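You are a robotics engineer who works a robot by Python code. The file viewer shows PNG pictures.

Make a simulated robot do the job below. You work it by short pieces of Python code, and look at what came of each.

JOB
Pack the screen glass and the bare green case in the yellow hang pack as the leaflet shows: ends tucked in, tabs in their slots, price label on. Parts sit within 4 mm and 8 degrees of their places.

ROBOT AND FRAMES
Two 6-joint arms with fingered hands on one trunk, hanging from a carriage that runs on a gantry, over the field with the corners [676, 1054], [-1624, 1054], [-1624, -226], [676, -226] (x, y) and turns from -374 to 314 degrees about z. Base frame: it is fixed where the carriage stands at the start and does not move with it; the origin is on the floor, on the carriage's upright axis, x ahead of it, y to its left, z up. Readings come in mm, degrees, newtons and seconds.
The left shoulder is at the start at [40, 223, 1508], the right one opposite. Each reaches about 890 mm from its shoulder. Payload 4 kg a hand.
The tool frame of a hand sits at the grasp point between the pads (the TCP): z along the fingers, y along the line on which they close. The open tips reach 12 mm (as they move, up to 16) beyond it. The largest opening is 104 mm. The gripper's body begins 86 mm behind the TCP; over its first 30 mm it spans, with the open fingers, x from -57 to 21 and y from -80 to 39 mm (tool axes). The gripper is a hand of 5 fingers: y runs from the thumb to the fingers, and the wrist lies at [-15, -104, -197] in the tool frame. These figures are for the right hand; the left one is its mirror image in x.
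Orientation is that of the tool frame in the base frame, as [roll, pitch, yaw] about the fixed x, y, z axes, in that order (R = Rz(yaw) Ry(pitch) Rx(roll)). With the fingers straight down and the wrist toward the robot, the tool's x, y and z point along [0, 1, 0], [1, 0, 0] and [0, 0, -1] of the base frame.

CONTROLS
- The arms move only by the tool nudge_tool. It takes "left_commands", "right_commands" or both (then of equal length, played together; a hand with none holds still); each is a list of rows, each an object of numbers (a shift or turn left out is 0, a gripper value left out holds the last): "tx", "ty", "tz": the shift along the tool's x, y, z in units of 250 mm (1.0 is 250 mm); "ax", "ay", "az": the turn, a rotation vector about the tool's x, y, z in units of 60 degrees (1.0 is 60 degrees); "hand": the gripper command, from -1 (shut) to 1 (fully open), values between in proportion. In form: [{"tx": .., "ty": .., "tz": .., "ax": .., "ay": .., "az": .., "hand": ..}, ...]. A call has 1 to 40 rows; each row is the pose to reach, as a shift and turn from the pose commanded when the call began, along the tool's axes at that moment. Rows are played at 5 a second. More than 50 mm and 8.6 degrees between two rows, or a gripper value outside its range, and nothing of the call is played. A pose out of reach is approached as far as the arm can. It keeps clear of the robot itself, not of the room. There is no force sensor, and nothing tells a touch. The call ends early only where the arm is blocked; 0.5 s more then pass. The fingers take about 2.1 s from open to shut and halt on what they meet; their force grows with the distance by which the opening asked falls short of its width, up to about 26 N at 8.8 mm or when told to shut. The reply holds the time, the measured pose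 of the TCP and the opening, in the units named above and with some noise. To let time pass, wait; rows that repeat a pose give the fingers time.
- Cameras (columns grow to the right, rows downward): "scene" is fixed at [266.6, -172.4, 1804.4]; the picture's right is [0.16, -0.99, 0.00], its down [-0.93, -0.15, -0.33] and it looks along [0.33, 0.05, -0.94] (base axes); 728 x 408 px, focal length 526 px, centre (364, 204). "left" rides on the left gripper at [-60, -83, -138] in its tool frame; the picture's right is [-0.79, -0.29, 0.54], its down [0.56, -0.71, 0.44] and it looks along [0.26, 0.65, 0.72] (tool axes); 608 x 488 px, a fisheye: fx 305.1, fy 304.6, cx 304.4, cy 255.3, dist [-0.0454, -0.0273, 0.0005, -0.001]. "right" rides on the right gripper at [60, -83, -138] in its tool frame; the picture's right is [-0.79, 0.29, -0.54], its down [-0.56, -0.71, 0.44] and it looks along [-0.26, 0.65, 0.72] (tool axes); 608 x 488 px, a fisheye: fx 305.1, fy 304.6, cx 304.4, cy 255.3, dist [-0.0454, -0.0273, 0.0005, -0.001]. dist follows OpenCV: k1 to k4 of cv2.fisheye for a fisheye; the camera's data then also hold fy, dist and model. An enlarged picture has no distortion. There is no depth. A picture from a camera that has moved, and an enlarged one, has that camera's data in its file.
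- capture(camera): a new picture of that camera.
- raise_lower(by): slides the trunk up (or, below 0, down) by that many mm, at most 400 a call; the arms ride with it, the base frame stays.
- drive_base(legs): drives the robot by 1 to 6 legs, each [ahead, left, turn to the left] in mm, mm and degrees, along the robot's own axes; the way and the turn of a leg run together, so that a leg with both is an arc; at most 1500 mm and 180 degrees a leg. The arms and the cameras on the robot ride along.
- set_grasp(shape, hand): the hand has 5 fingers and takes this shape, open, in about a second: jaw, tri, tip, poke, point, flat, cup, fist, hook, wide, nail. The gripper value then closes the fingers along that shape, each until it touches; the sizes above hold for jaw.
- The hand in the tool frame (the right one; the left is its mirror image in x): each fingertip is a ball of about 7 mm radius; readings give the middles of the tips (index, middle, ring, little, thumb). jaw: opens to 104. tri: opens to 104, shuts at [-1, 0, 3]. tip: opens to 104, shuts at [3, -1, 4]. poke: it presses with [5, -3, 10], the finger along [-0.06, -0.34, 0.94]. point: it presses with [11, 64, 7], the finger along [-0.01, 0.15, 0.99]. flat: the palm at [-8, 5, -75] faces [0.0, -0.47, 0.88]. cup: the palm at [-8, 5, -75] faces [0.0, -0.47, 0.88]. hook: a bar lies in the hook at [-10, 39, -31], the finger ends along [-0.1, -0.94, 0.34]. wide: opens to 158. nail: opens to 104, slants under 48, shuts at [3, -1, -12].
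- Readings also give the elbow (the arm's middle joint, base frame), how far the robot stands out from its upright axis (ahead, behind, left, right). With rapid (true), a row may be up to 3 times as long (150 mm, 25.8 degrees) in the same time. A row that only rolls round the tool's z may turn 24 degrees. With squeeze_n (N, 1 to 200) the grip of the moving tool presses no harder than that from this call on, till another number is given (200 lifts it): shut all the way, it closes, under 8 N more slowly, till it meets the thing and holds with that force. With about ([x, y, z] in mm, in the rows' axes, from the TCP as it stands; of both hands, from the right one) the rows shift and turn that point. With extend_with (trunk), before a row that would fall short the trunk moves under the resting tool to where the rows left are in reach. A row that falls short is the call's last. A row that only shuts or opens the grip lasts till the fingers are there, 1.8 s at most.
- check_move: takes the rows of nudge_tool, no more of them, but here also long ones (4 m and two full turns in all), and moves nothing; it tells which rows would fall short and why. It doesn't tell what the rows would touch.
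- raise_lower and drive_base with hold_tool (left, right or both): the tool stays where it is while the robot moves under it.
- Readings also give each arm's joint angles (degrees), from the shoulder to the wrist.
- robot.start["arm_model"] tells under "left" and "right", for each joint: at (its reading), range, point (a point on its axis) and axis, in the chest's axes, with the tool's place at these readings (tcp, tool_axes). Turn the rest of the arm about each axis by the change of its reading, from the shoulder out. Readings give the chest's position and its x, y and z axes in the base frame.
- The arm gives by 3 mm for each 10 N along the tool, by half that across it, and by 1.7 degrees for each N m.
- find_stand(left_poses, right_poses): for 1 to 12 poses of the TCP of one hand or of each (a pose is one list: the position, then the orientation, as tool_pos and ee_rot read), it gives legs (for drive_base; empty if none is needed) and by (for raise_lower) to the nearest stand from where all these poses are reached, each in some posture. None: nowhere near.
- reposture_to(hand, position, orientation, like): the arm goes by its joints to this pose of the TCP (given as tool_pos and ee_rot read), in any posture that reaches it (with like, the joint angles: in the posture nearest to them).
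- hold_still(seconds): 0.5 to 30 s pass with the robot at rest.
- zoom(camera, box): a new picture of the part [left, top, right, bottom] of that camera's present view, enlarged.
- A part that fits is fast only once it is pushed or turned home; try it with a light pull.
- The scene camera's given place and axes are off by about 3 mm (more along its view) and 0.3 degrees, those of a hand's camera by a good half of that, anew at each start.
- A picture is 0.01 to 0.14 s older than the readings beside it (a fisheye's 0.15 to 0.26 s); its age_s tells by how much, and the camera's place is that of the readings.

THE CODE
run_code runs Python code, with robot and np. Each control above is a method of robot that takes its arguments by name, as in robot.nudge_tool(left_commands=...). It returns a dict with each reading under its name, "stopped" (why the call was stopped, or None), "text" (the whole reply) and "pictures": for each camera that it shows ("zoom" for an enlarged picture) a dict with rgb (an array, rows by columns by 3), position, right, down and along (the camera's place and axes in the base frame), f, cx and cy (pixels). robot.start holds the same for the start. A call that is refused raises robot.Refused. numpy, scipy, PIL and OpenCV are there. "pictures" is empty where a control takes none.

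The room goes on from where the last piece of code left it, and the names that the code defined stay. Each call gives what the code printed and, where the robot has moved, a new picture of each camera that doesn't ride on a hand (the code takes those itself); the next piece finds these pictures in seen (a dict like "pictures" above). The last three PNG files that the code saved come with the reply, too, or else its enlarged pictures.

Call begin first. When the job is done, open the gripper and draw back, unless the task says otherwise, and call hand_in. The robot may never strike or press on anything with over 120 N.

Request:
begin()

```text
The code runs in /workdir/runs/start0.
t: 0.0
left_tool_pos: [622.1, 9.0, 982.4]
left_ee_rot: [-180.0, -0.1, 90.1]
left_grip_width: 103.6
left_shape: jaw
left_fingertips: [[-10.8, 57.4, 3.0], [11.2, 59.0, 4.4], [31.5, 58.8, 0.0], [54.4, 54.5, -18.5], [-0.4, -59.2, 1.8]]
left_joint angles: [28.1, -14.9, 0.0, 58.3, 160.8, 50.7, -169.8]
left_elbow: [222.7, 135.3, 1229.9]
right_tool_pos: [496.7, -379.0, 1120.6]
right_ee_rot: [-180.0, 0.0, 90.0]
right_grip_width: 103.3
right_shape: jaw
right_fingertips: [[10.9, 57.8, 2.8], [-9.9, 58.1, 4.1], [-30.6, 59.0, 0.2], [-54.9, 54.9, -18.0], [0.4, -58.9, 1.5]]
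right_joint angles: [4.8, 26.0, 0.0, 113.4, 22.2, -79.2, 10.2]
right_elbow: [96.8, -373.8, 1202.9]
trunk travel left (down, up): [-681.0, 119.0]
robot x, y, heading: [0.9, -2.4, 0.0]
stands out: [698.0, 94.0, 291.0, 443.0]
chest position: [1.0, 0.8, 1507.6]
chest axes: [[1.0, 0.0, 0.0], [0.0, 1.0, 0.0], [0.0, 0.0, 1.0]]
at 0 s; pictures: scene
```

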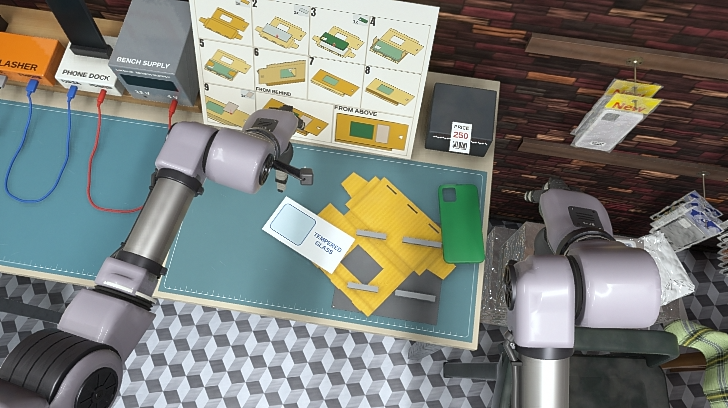

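```python
from PIL import Image
print(robot.start.keys())
print(robot.start['arm_model'])
def save(p,name):
    Image.fromarray(p['rgb']).save(name)
r=robot.zoom(camera='scene',box=[190,0,440,165]); p=r['pictures']['zoom']; print({k:v for k,v in p.items() if k!='rgb'},p['rgb'].shape); save(p,'z1.png')
r=robot.zoom(camera='scene',box=[250,160,500,330]); save(r['pictures']['zoom'],'z2.png')
r=robot.capture(camera='left'); save(r['pictures']['left'],'z3.png')
```

```text
dict_keys(['stopped', 'text', 't', 'left_tool_pos', 'left_ee_rot', 'left_grip_width', 'left_shape', 'left_fingertips', 'left_joint angles', 'left_elbow', 'right_tool_pos', 'right_ee_rot', 'right_grip_width', 'right_shape', 'right_fingertips', 'right_joint angles', 'right_elbow', 'trunk travel left (down, up)', 'robot x, y, heading', 'stands out', 'chest position', 'chest axes', 'pictures', 'arm_model'])
{'left': {'at': [28.12, -14.93, 0.0, 58.29, 160.75, 50.72, -169.83], 'range': [[-66.0, 170.0], [-23.0, 147.0], [0.0, 0.0], [2.0, 144.0], [-164.0, 164.0], [-115.0, 115.0], [-172.0, 172.0]], 'point': [[40.0, 152.4, 0.0], [40.0, 223.0, 0.0], [87.0, 196.4, -88.0], [223.4, 134.4, -279.0], [318.9, 114.3, -313.1], [518.1, 24.3, -329.6], [551.2, 24.3, -373.5]], 'axis': [[0.0, -1.0, 0.0], [0.882, 0.0, 0.4713], [0.0, 0.0, 0.0], [-0.1214, -0.9663, 0.2272], [-0.9897, 0.1354, 0.047], [0.1397, 0.9845, 0.1062], [-0.6019, -0.0007, 0.7986]], 'slides': [False, False, False, False, False, False, False], 'tcp': [622.5, 9.4, -526.8], 'tool_axes': [[-0.0012, 1.0, 0.0], [1.0, 0.0012, 0.0001], [0.0001, 0.0, -1.0]]}, 'right': {'at': [4.78, 26.0, 0.0, 113.36, 22.17, -79.19, 10.16], 'range': [[-66.0, 170.0], [-23.0, 147.0], [0.0, 0.0], [2.0, 144.0], [-164.0, 164.0], [-115.0, 115.0], [-172.0, 172.0]], 'point': [[40.0, -152.3, 0.0], [40.0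, -223.0, 0.0], [47.7, -268.2, -92.5], [95.9, -373.8, -305.7], [197.5, -368.8, -286.9], [392.2, -393.9, -189.6], [425.3, -393.9, -233.5]], 'axis': [[0.0, -1.0, 0.0], [-0.9965, 0.0, -0.0833], [0.0, 0.0, 0.0], [-0.0365, -0.8988, 0.4368], [0.8851, 0.1738, 0.4316], [0.1412, -0.9842, 0.1067], [0.6016, -0.0003, -0.7988]], 'slides': [False, False, False, False, False, False, False], 'tcp': [496.6, -379.0, -386.9], 'tool_axes': [[-0.0003, 1.0, -0.0006], [1.0, 0.0003, -0.0003], [-0.0003, -0.0006, -1.0]]}}
{'position': array([ 266.6, -172.4, 1804.4]), 'right': array([ 0.1608, -0.987 ,  0.    ]), 'down': array([-0.9312, -0.1517, -0.3315]), 'along': array([ 0.3272,  0.0533, -0.9434]), 'f': 1301.2, 'cx': 485.2, 'cy': 504.4, 'age_s': 0.097} (408, 728, 3)
at 0 s; pictures: z1.png, z2.png, z3.png
```

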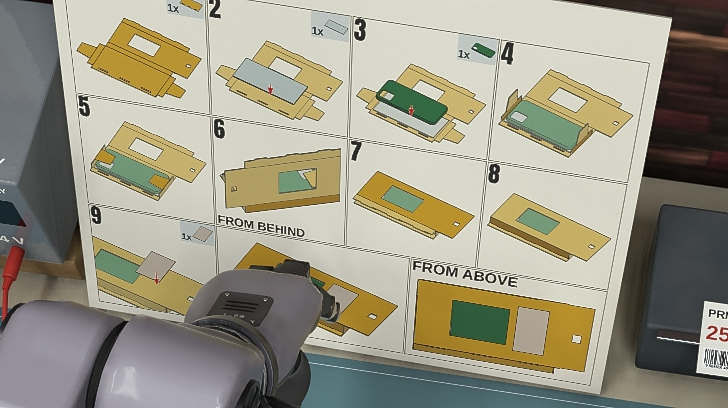

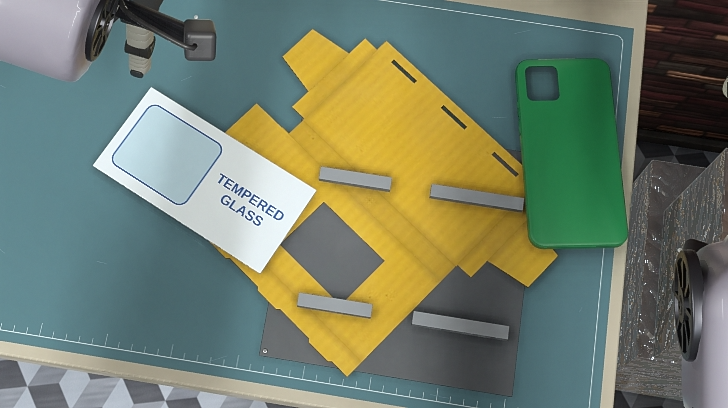

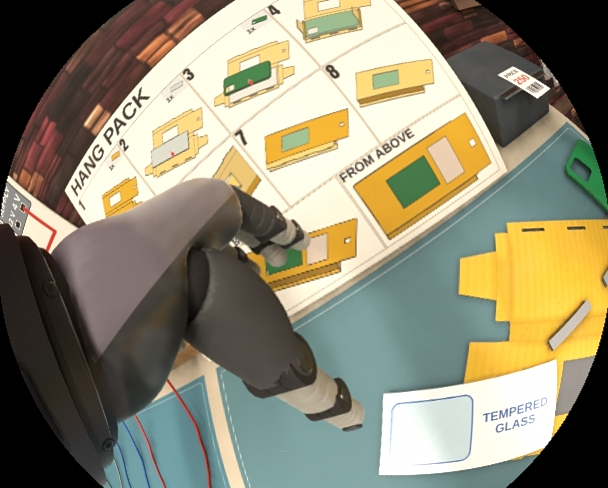

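```python
def zoom(cam,box,name):
    r=robot.zoom(camera=cam,box=box); p=r['pictures']['zoom']; save(p,name); return p
zoom('scene',[190,0,315,70],'z1.png')
zoom('scene',[305,0,430,70],'z2.png')
zoom('scene',[195,40,320,110],'z3.png')
```

```text
at 0 s; pictures: z1.png, z2.png, z3.png
```

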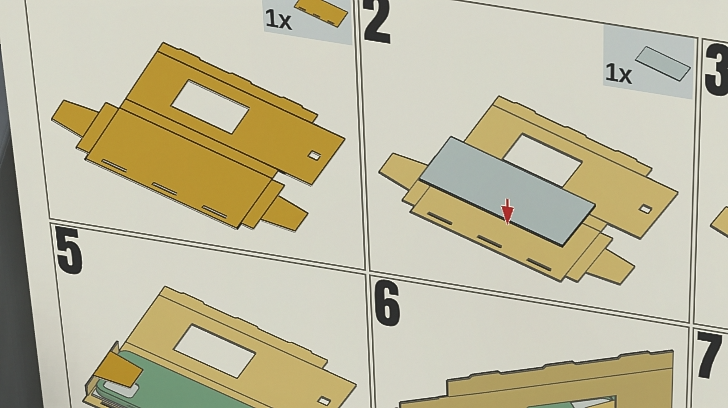

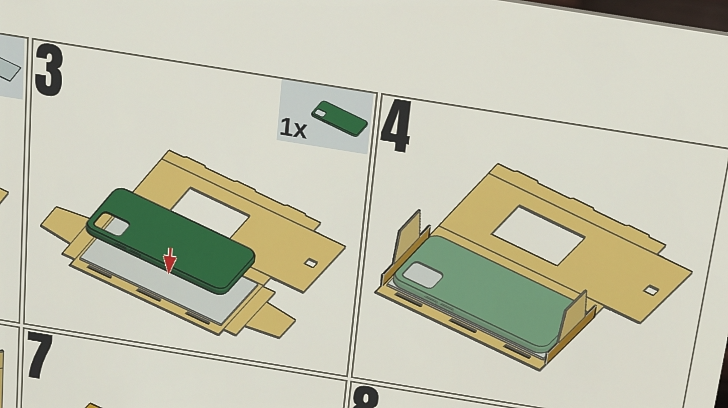

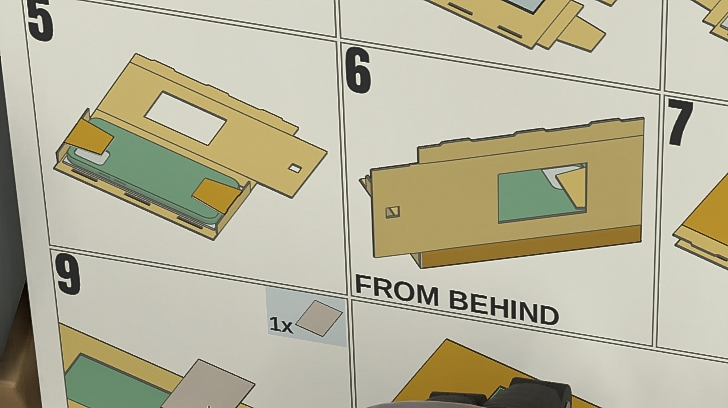

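```python
zoom('scene',[305,50,430,120],'z1.png')
zoom('scene',[320,245,450,325],'z2.png')
zoom('scene',[335,170,475,255],'z3.png')
```

```text
at 0 s; pictures: z1.png, z2.png, z3.png
```

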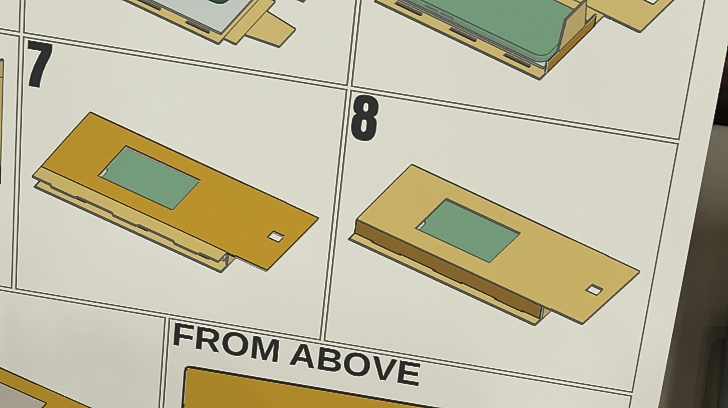

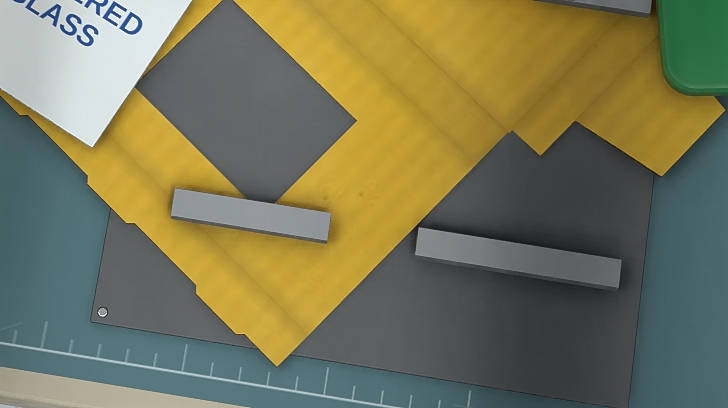

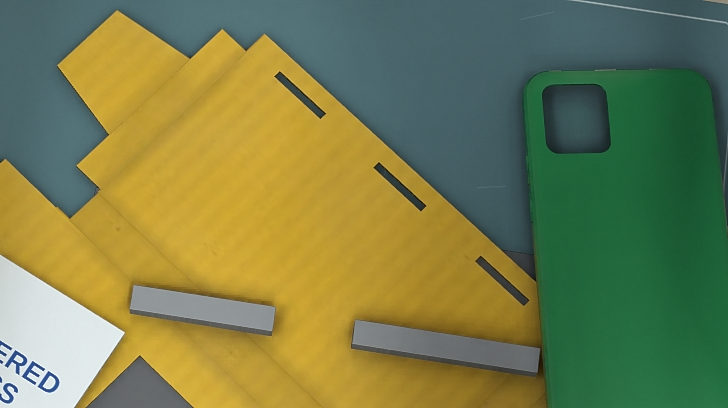

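```python
r=robot.capture(camera='right'); save(r['pictures']['right'],'z1.png')
print({k:v for k,v in r['pictures']['right'].items() if k!='rgb'})
zoom('left',[400,180,608,488],'z2.png')
zoom('left',[320,90,520,250],'z3.png')
```

```text
{'position': array([ 413.5, -318.7, 1260.4]), 'right': array([ 0.2882, -0.7878,  0.5442]), 'down': array([-0.7062, -0.5587, -0.4349]), 'along': array([ 0.6467, -0.259 , -0.7175]), 'f': 305.1, 'cx': 304.4, 'cy': 255.3, 'fy': 304.6, 'dist': array([-0.0454, -0.0273,  0.0005, -0.001 ]), 'model': 'fisheye', 'age_s': 0.233}
at 0 s; pictures: z1.png, z2.png, z3.png
```

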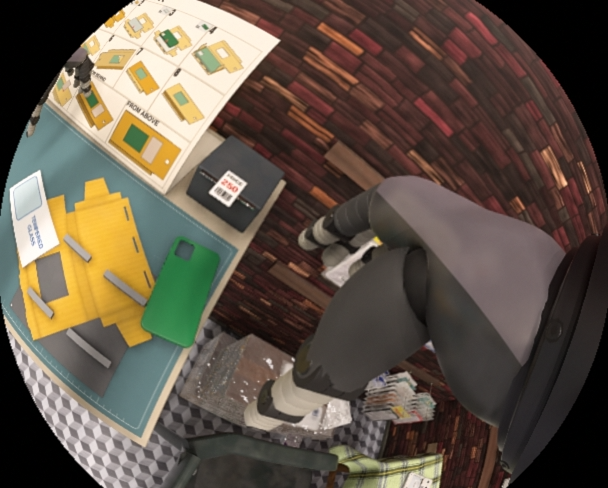

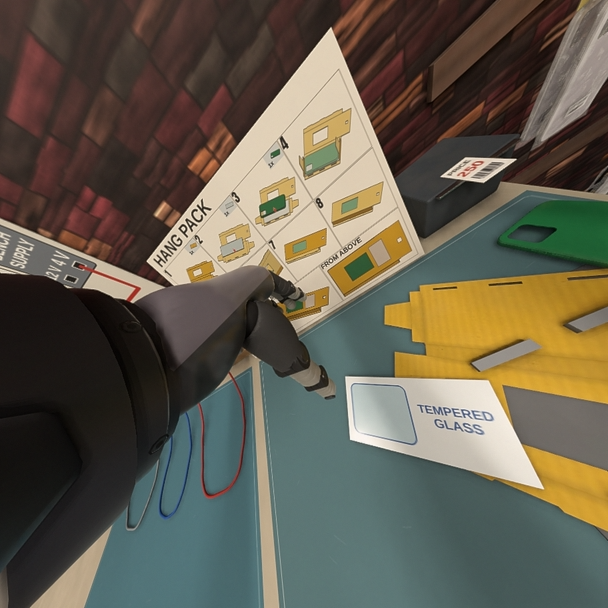

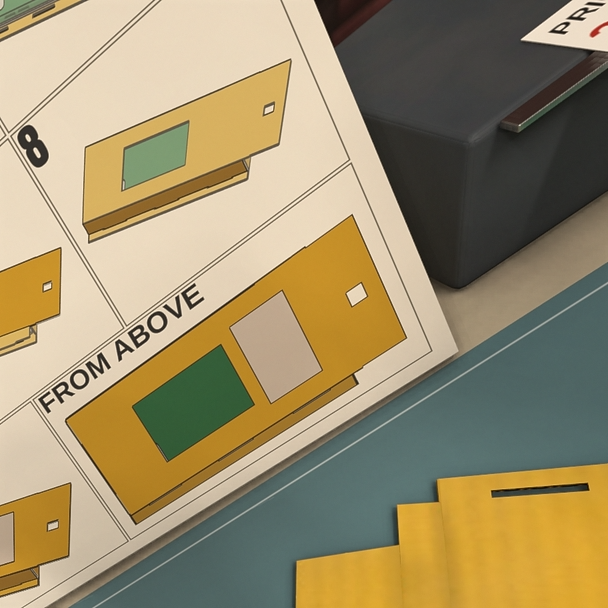

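```python
import cv2
from scipy.spatial.transform import Rotation as Rot
np.set_printoptions(precision=1,suppress=True,linewidth=150)
def ray(p,u,v):
    if p.get('model')=='fisheye':
        K=np.array([[p['f'],0,p['cx']],[0,p['fy'],p['cy']],[0,0,1.]])
        xy=cv2.fisheye.undistortPoints(np.array([[[u,v]]],float),K,np.array(p['dist'],float))[0,0]
    else:
        xy=[(u-p['cx'])/p['f'],(v-p['cy'])/p.get('fy',p['f'])]
    d=np.array(p['along'])+xy[0]*np.array(p['right'])+xy[1]*np.array(p['down'])
    return np.array(p['position'],float),d/np.linalg.norm(d)
def onz(p,u,v,z):
    o,d=ray(p,u,v); return o+d*(z-o[2])/d[2]
def tri(*obs):
    A=np.zeros((3,3));b=np.zeros(3);rs=[]
    for p,u,v in obs:
        o,d=ray(p,u,v);M=np.eye(3)-np.outer(d,d);A+=M;b+=M@o;rs.append((o,M))
    X=np.linalg.solve(A,b)
    return X,[round(float(np.linalg.norm(M@(X-o))),1) for o,M in rs]
def proj(p,X):
    X=np.array(X,float)-p['position']; c=np.array([X@p['right'],X@p['down'],X@p['along']])
    if p.get('model')=='fisheye':
        K=np.array([[p['f'],0,p['cx']],[0,p['fy'],p['cy']],[0,0,1.]])
        return cv2.fisheye.distortPoints(np.array([[c[:2]/c[2]]]),K,np.array(p['dist'],float))[0,0]
    return np.array([p['cx']+p['f']*c[0]/c[2],p['cy']+p.get('fy',p['f'])*c[1]/c[2]])
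S1=zoom('scene',[250,160,500,330],'z1.png')
R1=zoom('right',[0,160,240,400],'z2.png')
print({k:v for k,v in R1.items() if k!='rgb'})
R2=zoom('right',[170,120,290,240],'z3.png')
```

```text
{'position': array([ 413.5, -318.7, 1260.4]), 'right': array([ 0.3, -0.8,  0.5]), 'down': array([-0.7, -0.6, -0.4]), 'along': array([ 0.6, -0.3, -0.7]), 'f': 141.7, 'cx': 303.8, 'cy': 303.8, 'age_s': 0.233}
at 0 s; pictures: z1.png, z2.png, z3.png
```

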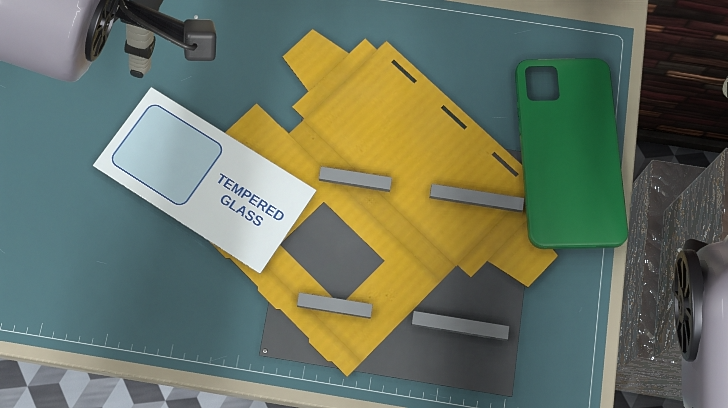

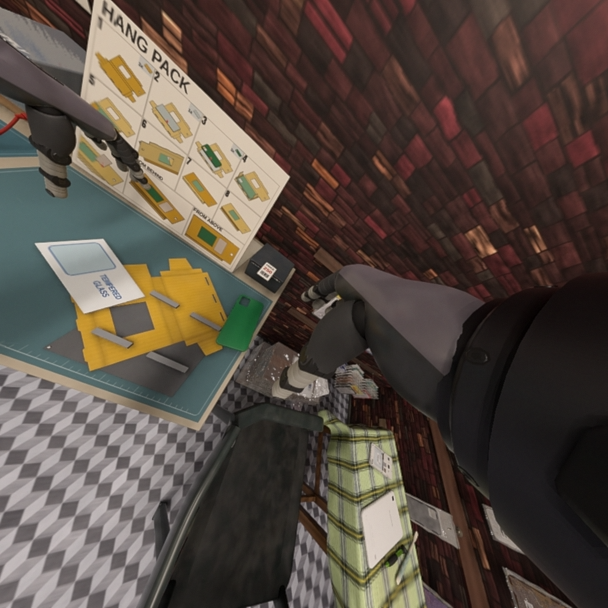

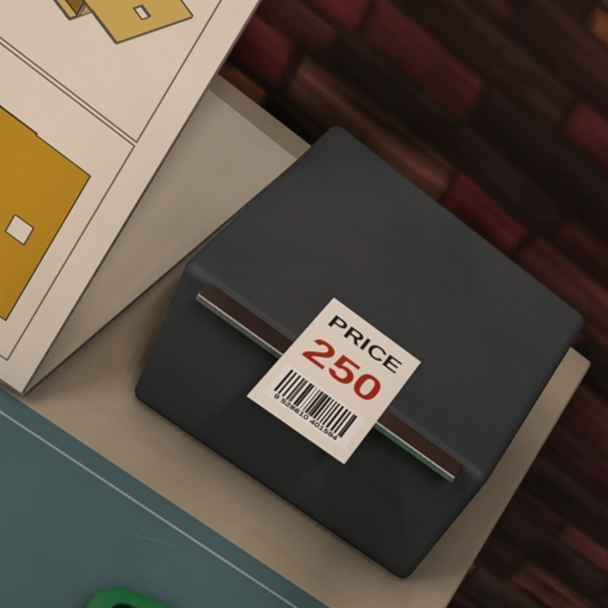

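```python
R3=zoom('right',[90,230,230,370],'z1.png')
R4=zoom('right',[20,210,140,330],'z2.png')
R5=zoom('right',[10,280,130,400],'z3.png')
for p in (R3,R4,R5): print(p['f'],p['cx'],p['cy'])
```

```text
841.1 818.3 128.8
558.9 949.0 251.2
296.5 635.6 -27.9
at 0 s; pictures: z1.png, z2.png, z3.png
```

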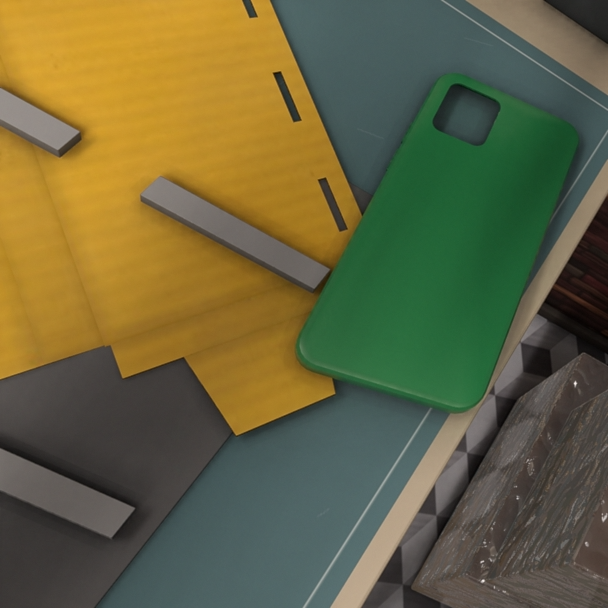

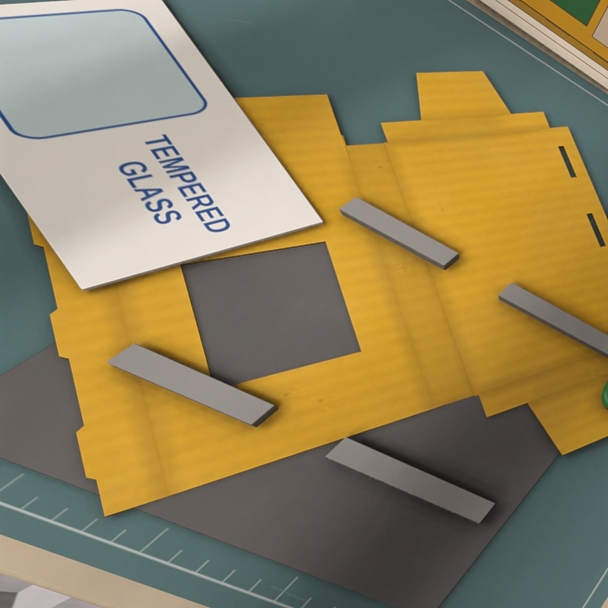

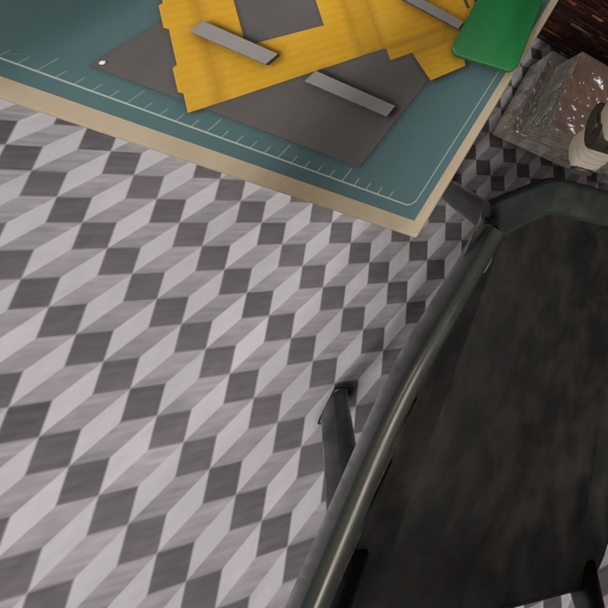

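```python
SA=zoom('scene',[320,245,450,325],'z2.png')
SB=zoom('scene',[335,170,475,255],'z3.png')
pts={
'card lid corner':((SA,277,366),(R4,105,516)),
'window c1':((SA,357,121),(R4,360,351)),
'wall corner':((SA,540,155),(R4,486,417)),
'tongue R':((SA,662,176),(R3,237,435)),
'tongue L a':((SB,118,10),(R4,484,71)),
'tongue L b':((SB,58,66),(R4,417,73)),
'base corner':((SB,264,34),(R4,568,127)),
'glass c1':((SA,93,146),(R4,83,289)),
'glass c2':((SB,124,332),(R4,323,222)),
'bar1 a':((SA,175,188),(R4,135,343)),
'bar1 b':((SA,331,212),(R4,277,406)),
'bar2 a':((SA,419,227),(R4,346,437)),
'bar2 b':((SA,621,260),(R4,494,504)),
'bar3 a':((SB,133,285),(R4,355,198)),
'bar3 b':((SB,275,307),(R4,459,250)),
'bar4 a':((SB,355,320),(R3,161,176)),
'bar4 b':((SB,540,349),(R3,331,269)),
'case hole':((SB,577,118),(R3,467,114)),
'plate screw':((SA,102,312),(R5,101,63)),
'plate corner':((S1,512,396),(R5,358,167)),
}
for k,v in pts.items(): print(k,*tri(*v))
```

```text
card lid corner [ 386.2 -160.7  849. ] [2.0, 2.0]
window c1 [ 480.1 -174.6  842.2] [0.3, 0.3]
wall corner [ 480.2 -243.   830.9] [1.0, 1.0]
tongue R [ 481.6 -289.4  820.6] [1.3, 1.3]
tongue L a [662.5 -89.1 851.2] [3.0, 3.0]
tongue L b [633.9 -68.7 851. ] [2.5, 2.5]
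base corner [ 663.8 -149.7  846.2] [3.2, 3.2]
glass c1 [452.9 -82.5 854.2] [0.5, 0.5]
glass c2 [ 526.7 -113.   849.1] [0.6, 0.6]
bar1 a [ 442.5 -114.2  854.9] [0.6, 0.6]
bar1 b [ 443.7 -170.6  847.6] [1.3, 1.3]
bar2 a [ 443.5 -202.6  846.9] [1.3, 1.3]
bar2 b [ 444.5 -277.1  837. ] [2.4, 2.4]
bar3 a [ 545.2 -113.6  852.8] [0.7, 0.7]
bar3 b [ 547.2 -170.1  850.6] [2.0, 2.0]
bar4 a [ 549.  -202.   841.9] [1.4, 1.4]
bar4 b [ 554.  -277.4  825.8] [1.8, 1.8]
case hole [ 647.2 -281.2  847.9] [3.8, 3.8]
plate screw [394.9 -96.5 850.6] [1.6, 1.6]
plate corner [ 391.7 -285.7  843.9] [3.2, 3.2]
at 0 s; pictures: z2.png, z3.png
```

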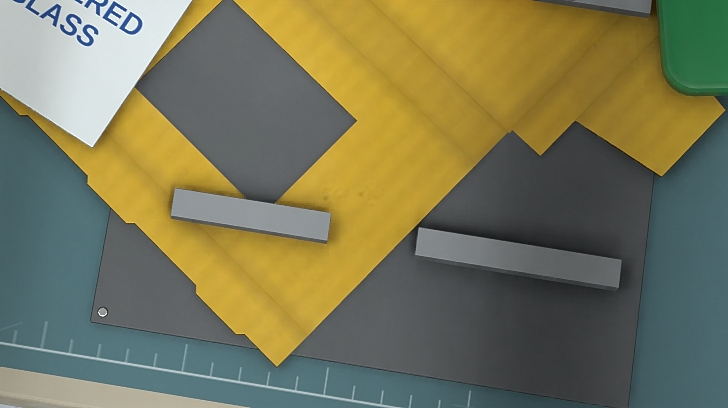

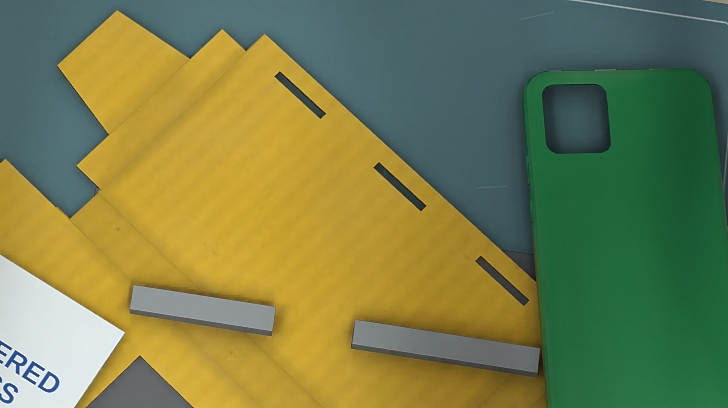

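```python
ST={'r':robot.start}
def upd(r):
    ST['r']=r
    if r.get('stopped'): print('STOPPED:',r['stopped'])
    return r
def P(side): return np.array(ST['r'][side+'_tool_pos'],float)
def RR(side): return Rot.from_euler('xyz',ST['r'][side+'_ee_rot'],degrees=True)
CMD={s:(P(s),RR(s)) for s in('left','right')}
def sync(side=None):
    for s in (('left','right') if side is None else (side,)): CMD[s]=(P(s),RR(s))
DOWN=Rot.from_euler('xyz',[180,0,90],degrees=True)
def rz(a): return Rot.from_euler('z',a,degrees=True)
def rx(a): return Rot.from_euler('x',a,degrees=True)
def ry(a): return Rot.from_euler('y',a,degrees=True)
def row(side,p,R,hand=None):
    p0,R0=CMD[side]
    t=R0.inv().apply(np.array(p,float)-p0)/250; a=(R0.inv()*R).as_rotvec(degrees=True)/60
    d=dict(tx=float(t[0]),ty=float(t[1]),tz=float(t[2]),ax=float(a[0]),ay=float(a[1]),az=float(a[2]))
    if hand is not None: d['hand']=float(hand)
    return d
def interp(p0,R0,p1,R1,step=35,ang=7,n=None):
    p0=np.array(p0,float);p1=np.array(p1,float); rv=(R0.inv()*R1).as_rotvec()
    if n is None: n=max(1,int(np.ceil(max(np.linalg.norm(p1-p0)/step,np.degrees(np.linalg.norm(rv))/ang))))
    return [(p0+(p1-p0)*k/n,R0*Rot.from_rotvec(rv*k/n)) for k in range(1,n+1)]
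def status(side):
    r=ST['r']; print(side,'pos',P(side),'rot',np.array(r[side+'_ee_rot']),'w',r[side+'_grip_width'],'err',P(side)-CMD[side][0],'J',np.array(r[side+'_joint angles']),'t',r['t'])
def play(side,path,hand=None,quiet=False,**kw):
    for i in range(0,len(path),40):
        ch=path[i:i+40]
        rows=[row(side,q[0],q[1],q[2] if len(q)>2 else hand) for q in ch]
        r=upd(robot.nudge_tool(**{side+'_commands':rows},**kw))
        CMD[side]=(np.array(ch[-1][0],float),ch[-1][1])
        if r.get('stopped') or 'short' in r['text']:
            print(r['text']); sync(side); return False
    if not quiet: status(side)
    return True
def go(side,p,R=None,hand=None,step=35,ang=7,**kw):
    p0,R0=CMD[side]
    if R is None: R=R0
    return play(side,interp(p0,R0,p,R,step,ang),hand,**kw)
def chk(side,*poses):
    rows=[row(side,p,R) for p,R in poses]
    r=robot.check_move(**{side+'_commands':rows}); print(r['text']); return r
def cap(cam,name=None):
    p=robot.capture(camera=cam)['pictures'][cam]
    if name: save(p,name)
    return p
chk('right',([420,-270,1000],DOWN),([420,-270,920],DOWN))
chk('left',([560,100,1050],DOWN),([450,150,1050],DOWN))
```

```text
every row is in reach
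right fingertips at the last pose, as now bent (base frame): [[478.0, -259.0, 917.0], [479.0, -280.0, 916.0], [479.0, -301.0, 920.0], [475.0, -325.0, 939.0], [361.0, -270.0, 919.0]]
left hand would fall short: row 1, 2 (row 1: the arm would meet the robot's body; short by 126.0 mm and 0.0 degrees; no clear posture reaches the last pose from here; it does with the tool turned by [11.0, 11.0, 0.0] degrees about the base axes; with extend_with the robot looks for a place from which the rows are in reach)
left fingertips at the last pose, as now bent (base frame): [[508.0, 140.0, 1046.0], [509.0, 161.0, 1045.0], [509.0, 182.0, 1049.0], [505.0, 206.0, 1066.0], [391.0, 151.0, 1047.0]]
at 0 s; pictures: scene
```

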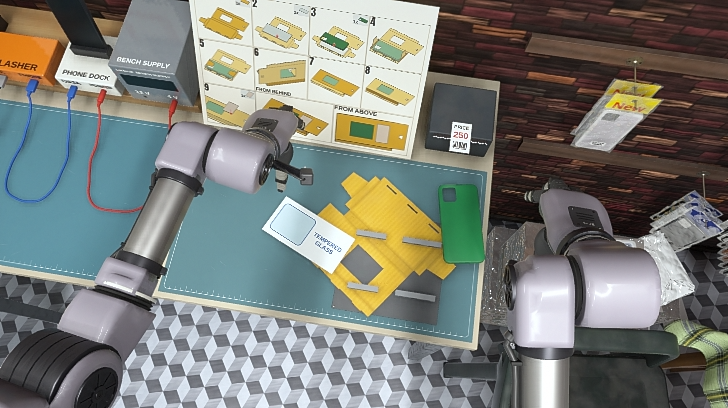

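```python
go('right',[440,-230,980],DOWN)
A=cap('right','z1.png')
for k,X in dict(b1=[443,-140,853],b2=[443,-240,853],b3=[547,-140,853],b4=[547,-240,853]).items(): print(k,proj(A,X))
```

```text
right pos [ 438.2 -231.1  981.1] rot [-180.     0.1   90. ] w 104.0 err [-1.8 -1.1  1.1] J [ -7.4  -8.    0.  105.5  -6.6 -61.   -2.5] t 1.9
b1 [145.  296.5]
b2 [236.  354.8]
b3 [198.8 221. ]
b4 [273.8 272.9]
at 2 s; pictures: scene, z1.png
```

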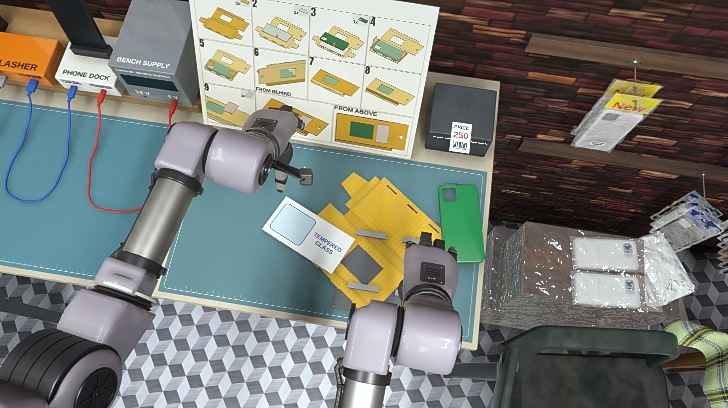

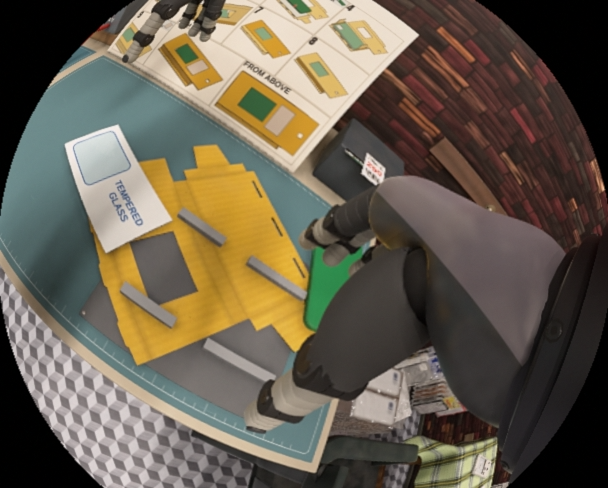

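```python
Z1=zoom('right',[90,250,200,360],'z1.png')
Z2=zoom('right',[165,190,285,310],'z2.png')
Z3=zoom('right',[180,290,290,400],'z3.png')
```

```text
at 2 s; pictures: z1.png, z2.png, z3.png
```

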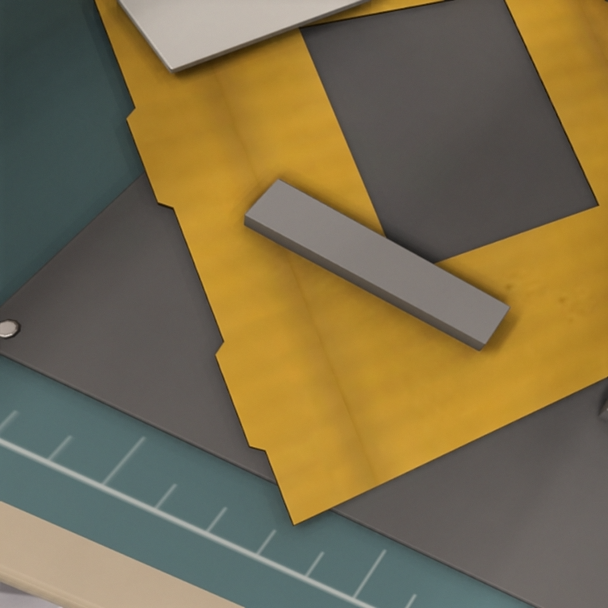

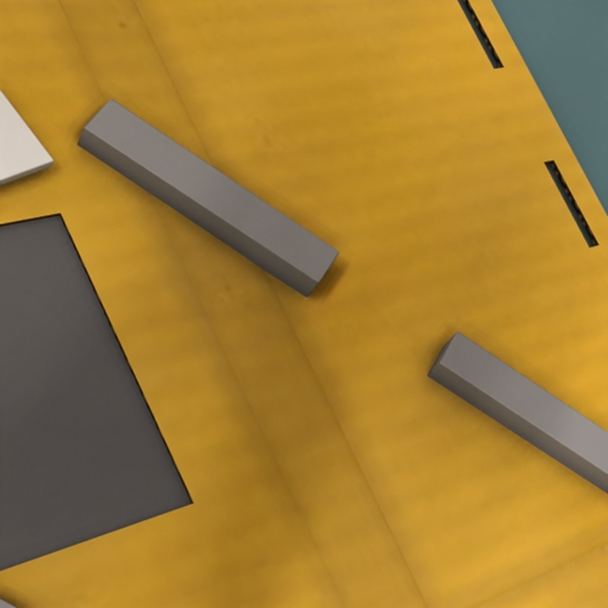

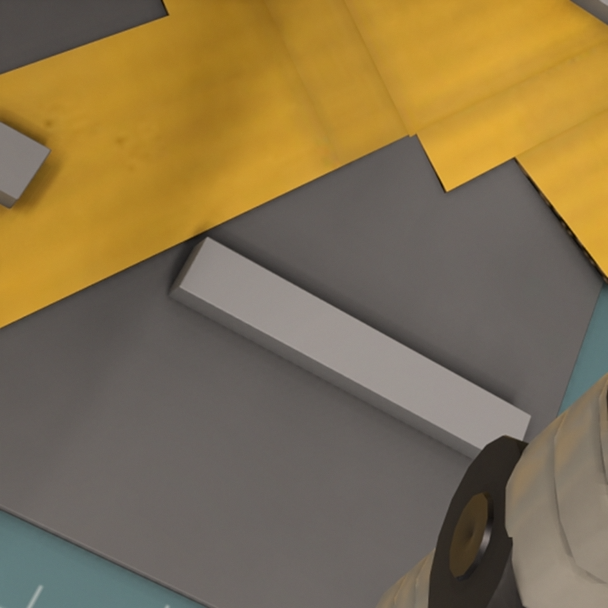

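```python
print(onz(seen['scene'],300,318,850),onz(seen['scene'],475,350,850),onz(seen['scene'],499,82,850),onz(seen['scene'],160,298,850))
Rp=ry(-30)*DOWN
print(Rp.as_matrix())
chk('right',([440,-230,930],Rp))
```

```text
[366.2 -40.3 850. ] [ 361.3 -354.   850. ] [ 910.2 -353.9  850. ] [360.4 216.8 850. ]
[[ 0.   0.9  0.5]
 [ 1.  -0.   0. ]
 [ 0.   0.5 -0.9]]
every row is in reach
right fingertips at the last pose, as now bent (base frame): [[492.0, -219.0, 957.0], [493.0, -240.0, 956.0], [491.0, -261.0, 960.0], [478.0, -285.0, 974.0], [390.0, -230.0, 899.0]]
at 2 s; pictures: scene
```

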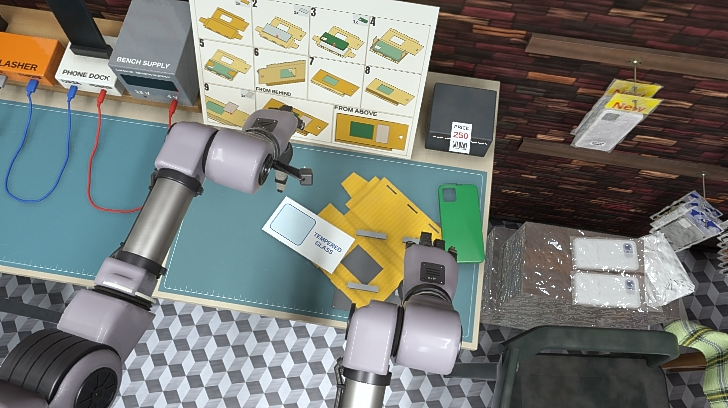

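```python
go('right',[400,-260,910],Rp,hand=0)
robot.hold_still(seconds=0.5)
B=cap('right','z1.png')
def zat(cam,p,X,half,name):
    u,v=proj(p,X); return zoom(cam,[int(u-half),int(v-half),int(u+half),int(v+half)],name)
Y1=zat('right',B,[443,-150,853],60,'z2.png')
Y2=zat('right',B,[547,-180,853],55,'z3.png')
```

```text
right pos [ 399.5 -261.3  911.2] rot [150.1   0.1  90.1] w 47.9 err [-0.5 -1.3  1.2] J [-22.4  -1.4   0.   90.3   2.6  -1.   -4.1] t 3.4
at 4 s; pictures: scene, z1.png, z2.png, z3.png
```

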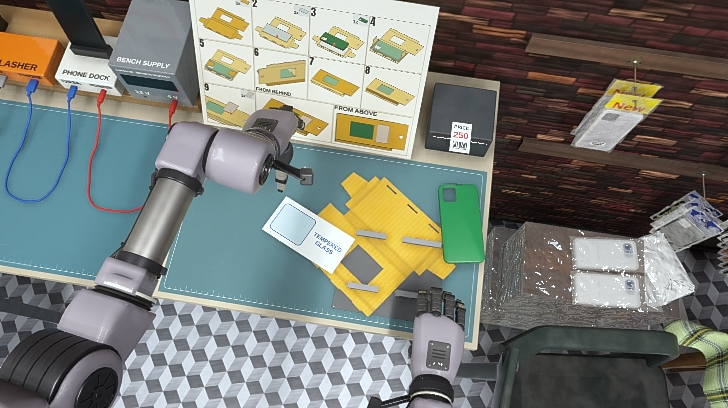

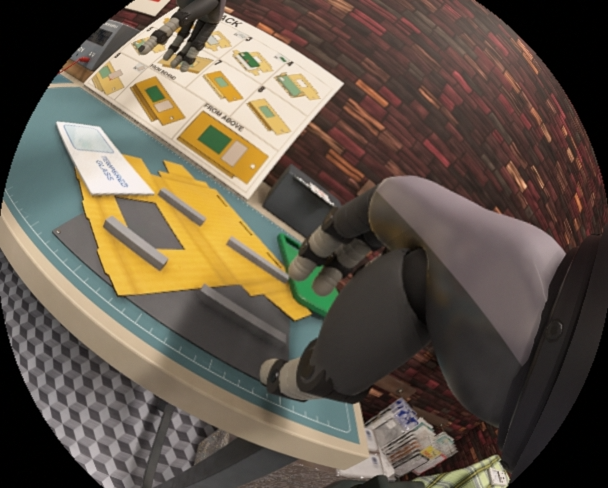

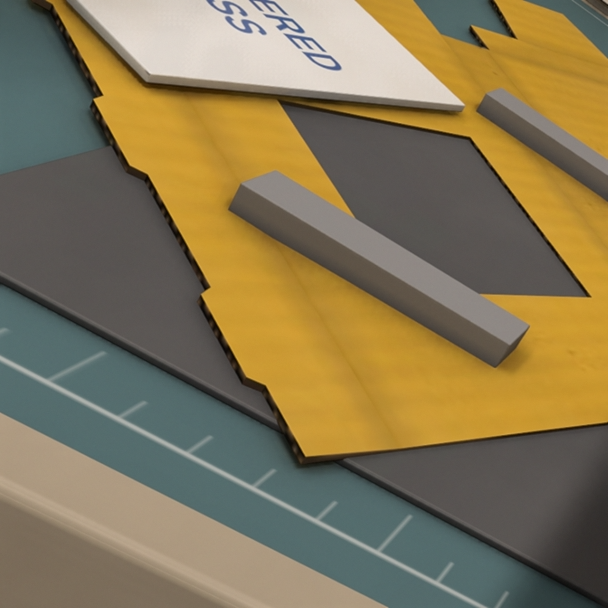

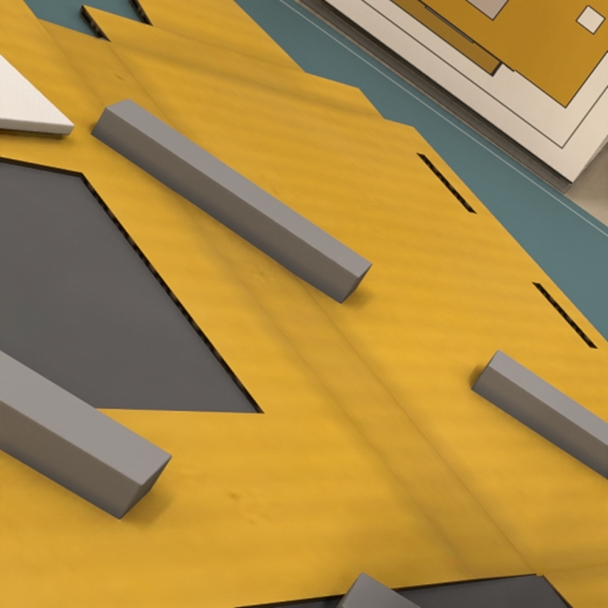

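```python
Y3=zat('right',B,[443,-225,853],50,'z1.png')
Y4=zat('right',B,[530,-30,853],50,'z2.png')
Y5=zat('right',B,[540,-270,853],50,'z3.png')
pts={
'card lid corner':((Z1,294,523),(Y1,305,458)),
'window c1':((Z1,599,205),(Y1,589,297)),
'window c2':((Z2,61,214),(Y1,471,138)),
'glass c1':((Z1,172,68),(Y1,150,76)),
'glass c2':((Z2,53,161),(Y1,464,105)),
'bar1 a':((Z1,279,180),(Y1,275,171)),
'bar1 a2':((Z1,245,215),(Y1,242,182)),
'bar1 a2 bottom':((Z1,245,224),(Y1,229,208)),
'bar1 b':((Z1,509,308),(Y1,529,327)),
'bar1 b2':((Z1,483,346),(Y1,511,346)),
'bar1 b2 bottom':((Z1,481,350),(Y1,497,366)),
'bar3 a':((Z2,111,99),(Y2,128,99)),
'bar3 b':((Z2,339,253),(Y2,371,265)),
'bar4 a':((Z2,458,333),(Y2,498,351)),
'bar4 a2 bottom':((Z2,428,375),(Y2,472,386)),
'bar2 a':((Z3,207,237),(Y2,362,573)),
'slot2':((Z2,545,161),(Y2,533,283)),
}
for k,v in pts.items(): print(k,*tri(*v))
```

```text
card lid corner [ 383.8 -166.9  865.9] [2.0, 2.0]
window c1 [ 472.8 -181.3  865.7] [1.7, 1.7]
window c2 [ 510.8 -129.3  865.9] [2.1, 2.1]
glass c1 [448.5 -90.9 869.2] [2.0, 2.0]
glass c2 [ 517.5 -122.   869.9] [1.8, 1.8]
bar1 a [ 437.5 -122.7  872.6] [1.9, 1.9]
bar1 a2 [ 427.9 -122.7  873.2] [1.9, 1.9]
bar1 a2 bottom [ 428.2 -122.6  866.6] [1.9, 1.9]
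bar1 b [ 437.2 -177.5  872.5] [2.0, 2.0]
bar1 b2 [ 427.2 -177.6  873. ] [2.2, 2.2]
bar1 b2 bottom [ 428.  -177.6  866.7] [1.9, 1.9]
bar3 a [ 536.2 -122.6  872.5] [2.0, 2.0]
bar3 b [ 536.1 -177.6  872.1] [1.9, 1.9]
bar4 a [ 536.1 -208.6  872.1] [1.8, 1.8]
bar4 a2 bottom [ 526.1 -208.2  866.6] [1.8, 1.8]
bar2 a [ 437.2 -208.3  872.8] [1.9, 1.9]
slot2 [ 601.7 -207.4  865.5] [2.1, 2.1]
at 4 s; pictures: z1.png, z2.png, z3.png
```

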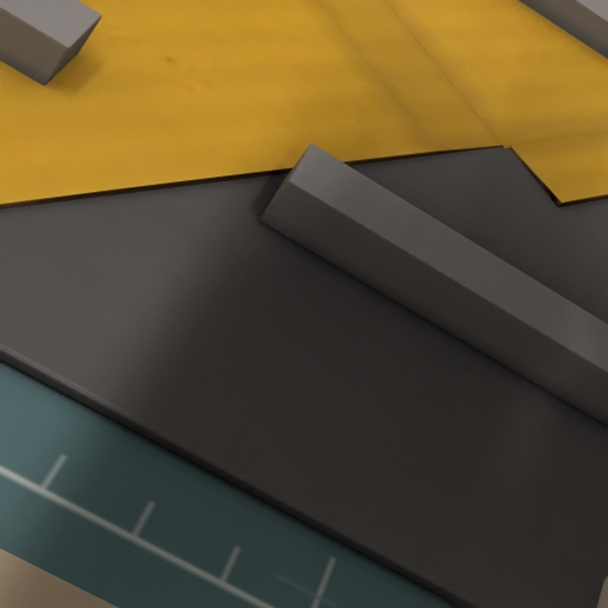

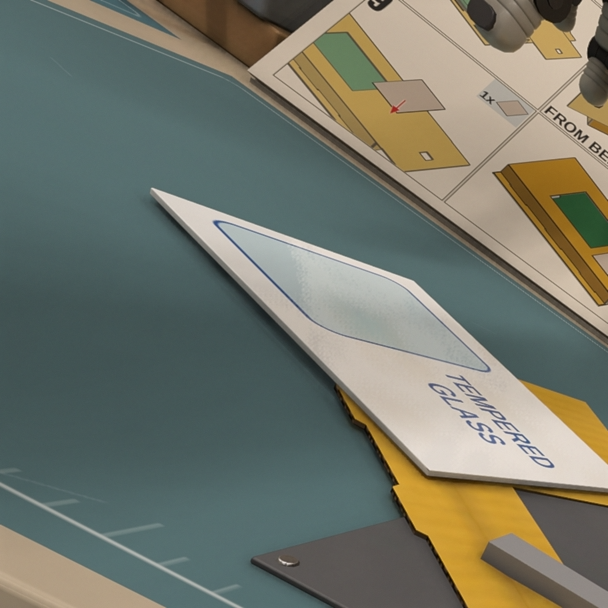

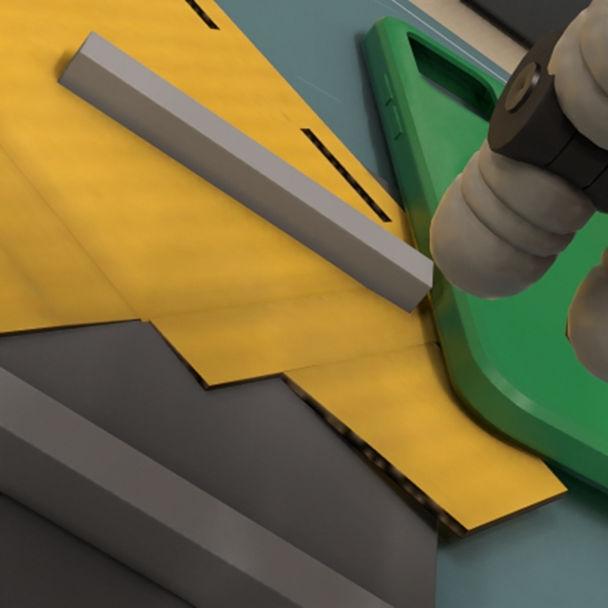

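```python
go('right',[420,-330,1050],DOWN,hand=1)
go('right',[450,-420,1100],DOWN)
def projN(p,X):
    X=X-np.array(p['position']); c=np.stack([X@p['right'],X@p['down'],X@p['along']],-1)
    xy=c[...,:2]/c[...,2:3]
    if p.get('model')=='fisheye':
        r=np.linalg.norm(xy,axis=-1,keepdims=True)+1e-9; th=np.arctan(r); k=p['dist']
        xy=xy/r*th*(1+k[0]*th**2+k[1]*th**4+k[2]*th**6+k[3]*th**8)
    return np.stack([p['cx']+p['f']*xy[...,0],p['cy']+p.get('fy',p['f'])*xy[...,1]],-1)
def ortho(p,c,z,w,h,s=2.5,ang=0,grid=20,name=None):
    # picture: right = u axis (at ang=0: -y), up = v axis (at ang=0: +x); centre c; s px/mm
    U=rz(ang).apply([0,-1,0]);V=rz(ang).apply([1,0,0])
    W,H=int(w*s),int(h*s)
    uu,vv=np.meshgrid((np.arange(W)-W/2)/s,(H/2-np.arange(H))/s)
    X=np.array([c[0],c[1],z])+uu[...,None]*U+vv[...,None]*V
    m=projN(p,X).astype(np.float32)
    im=cv2.remap(p['rgb'],m[...,0],m[...,1],cv2.INTER_CUBIC)
    if grid:
        im=im.copy();ov=im.copy()
        for g in range(-int(w/2//grid)*grid,int(w/2)+1,grid):
            x=int(round(W/2+g*s));cv2.line(ov,(x,0),(x,H),(255,0,255),1);cv2.putText(im,str(g),(x+1,10),0,0.33,(255,255,255),1)
        for g in range(-int(h/2//grid)*grid,int(h/2)+1,grid):
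            y=int(round(H/2-g*s));cv2.line(ov,(0,y),(W,y),(255,0,255),1);cv2.putText(im,str(g),(0,y-1),0,0.33,(255,255,255),1)
        im=cv2.addWeighted(im,0.75,ov,0.25,0)
    if name: Image.fromarray(im).save(name)
    return im
S1=zoom('scene',[255,165,495,325],'z0.png')
_=ortho(S1,[520,-160],866,440,320,2.5,name='z1.png')
```

```text
right pos [ 419.3 -330.4 1051.4] rot [179.9  -0.2  90.1] w 96.8 err [-0.7 -0.4  1.4] J [-11.2  16.3   0.  119.8  11.6 -70.7   8.5] t 5.5
right pos [ 447.9 -418.8 1102. ] rot [179.8  -0.2  90.2] w 96.8 err [-2.1  1.2  2. ] J [ -9.   41.6   0.  116.9  30.5 -65.8  19.1] t 6.8
at 7 s; pictures: scene, z0.png, z1.png
```

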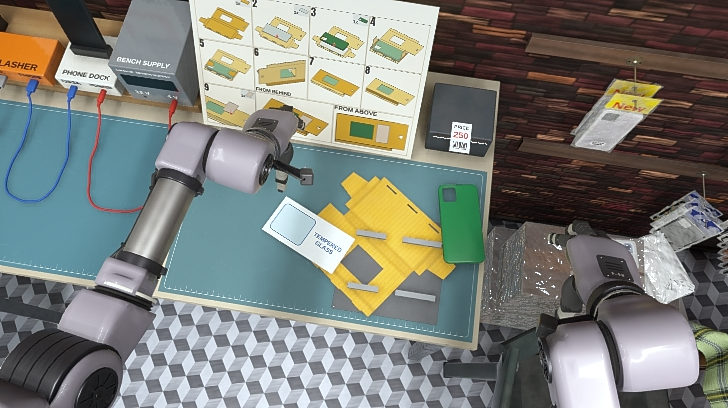

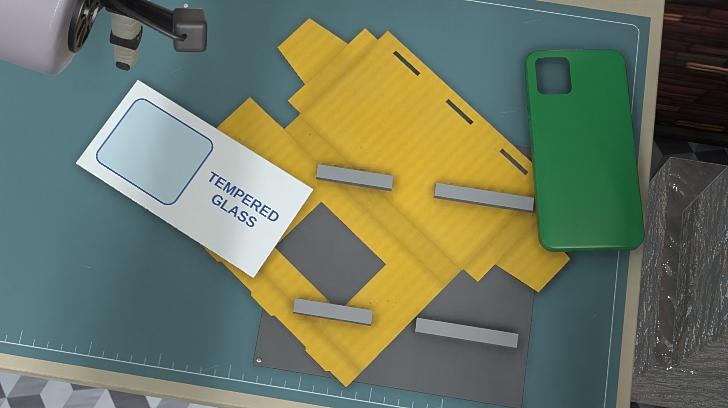

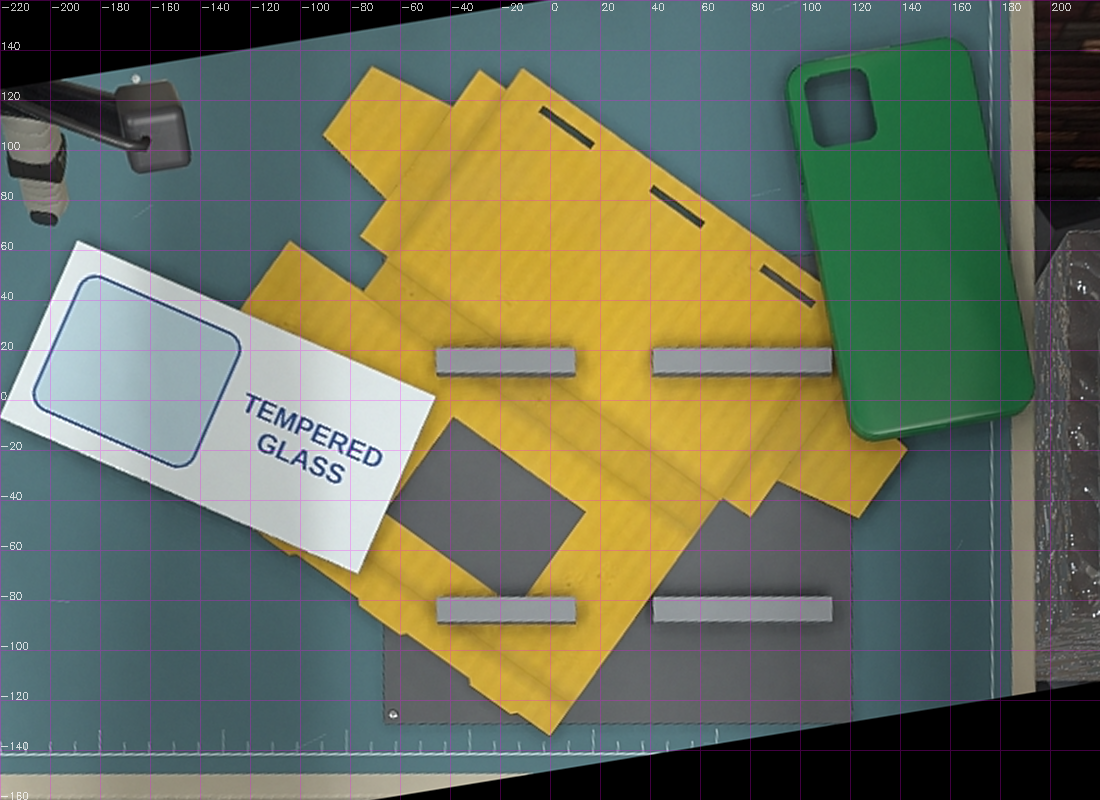

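```python
_=ortho(S1,[520,-160],866,320,260,3.5,ang=-35.5,name='z1.png')
_=ortho(Z1,[450,-160],866,140,140,6,ang=-35.5,name='z2.png')
L0=zoom('left',[320,110,520,250],'z3.png')
```

```text
at 9 s; pictures: z1.png, z2.png, z3.png
```

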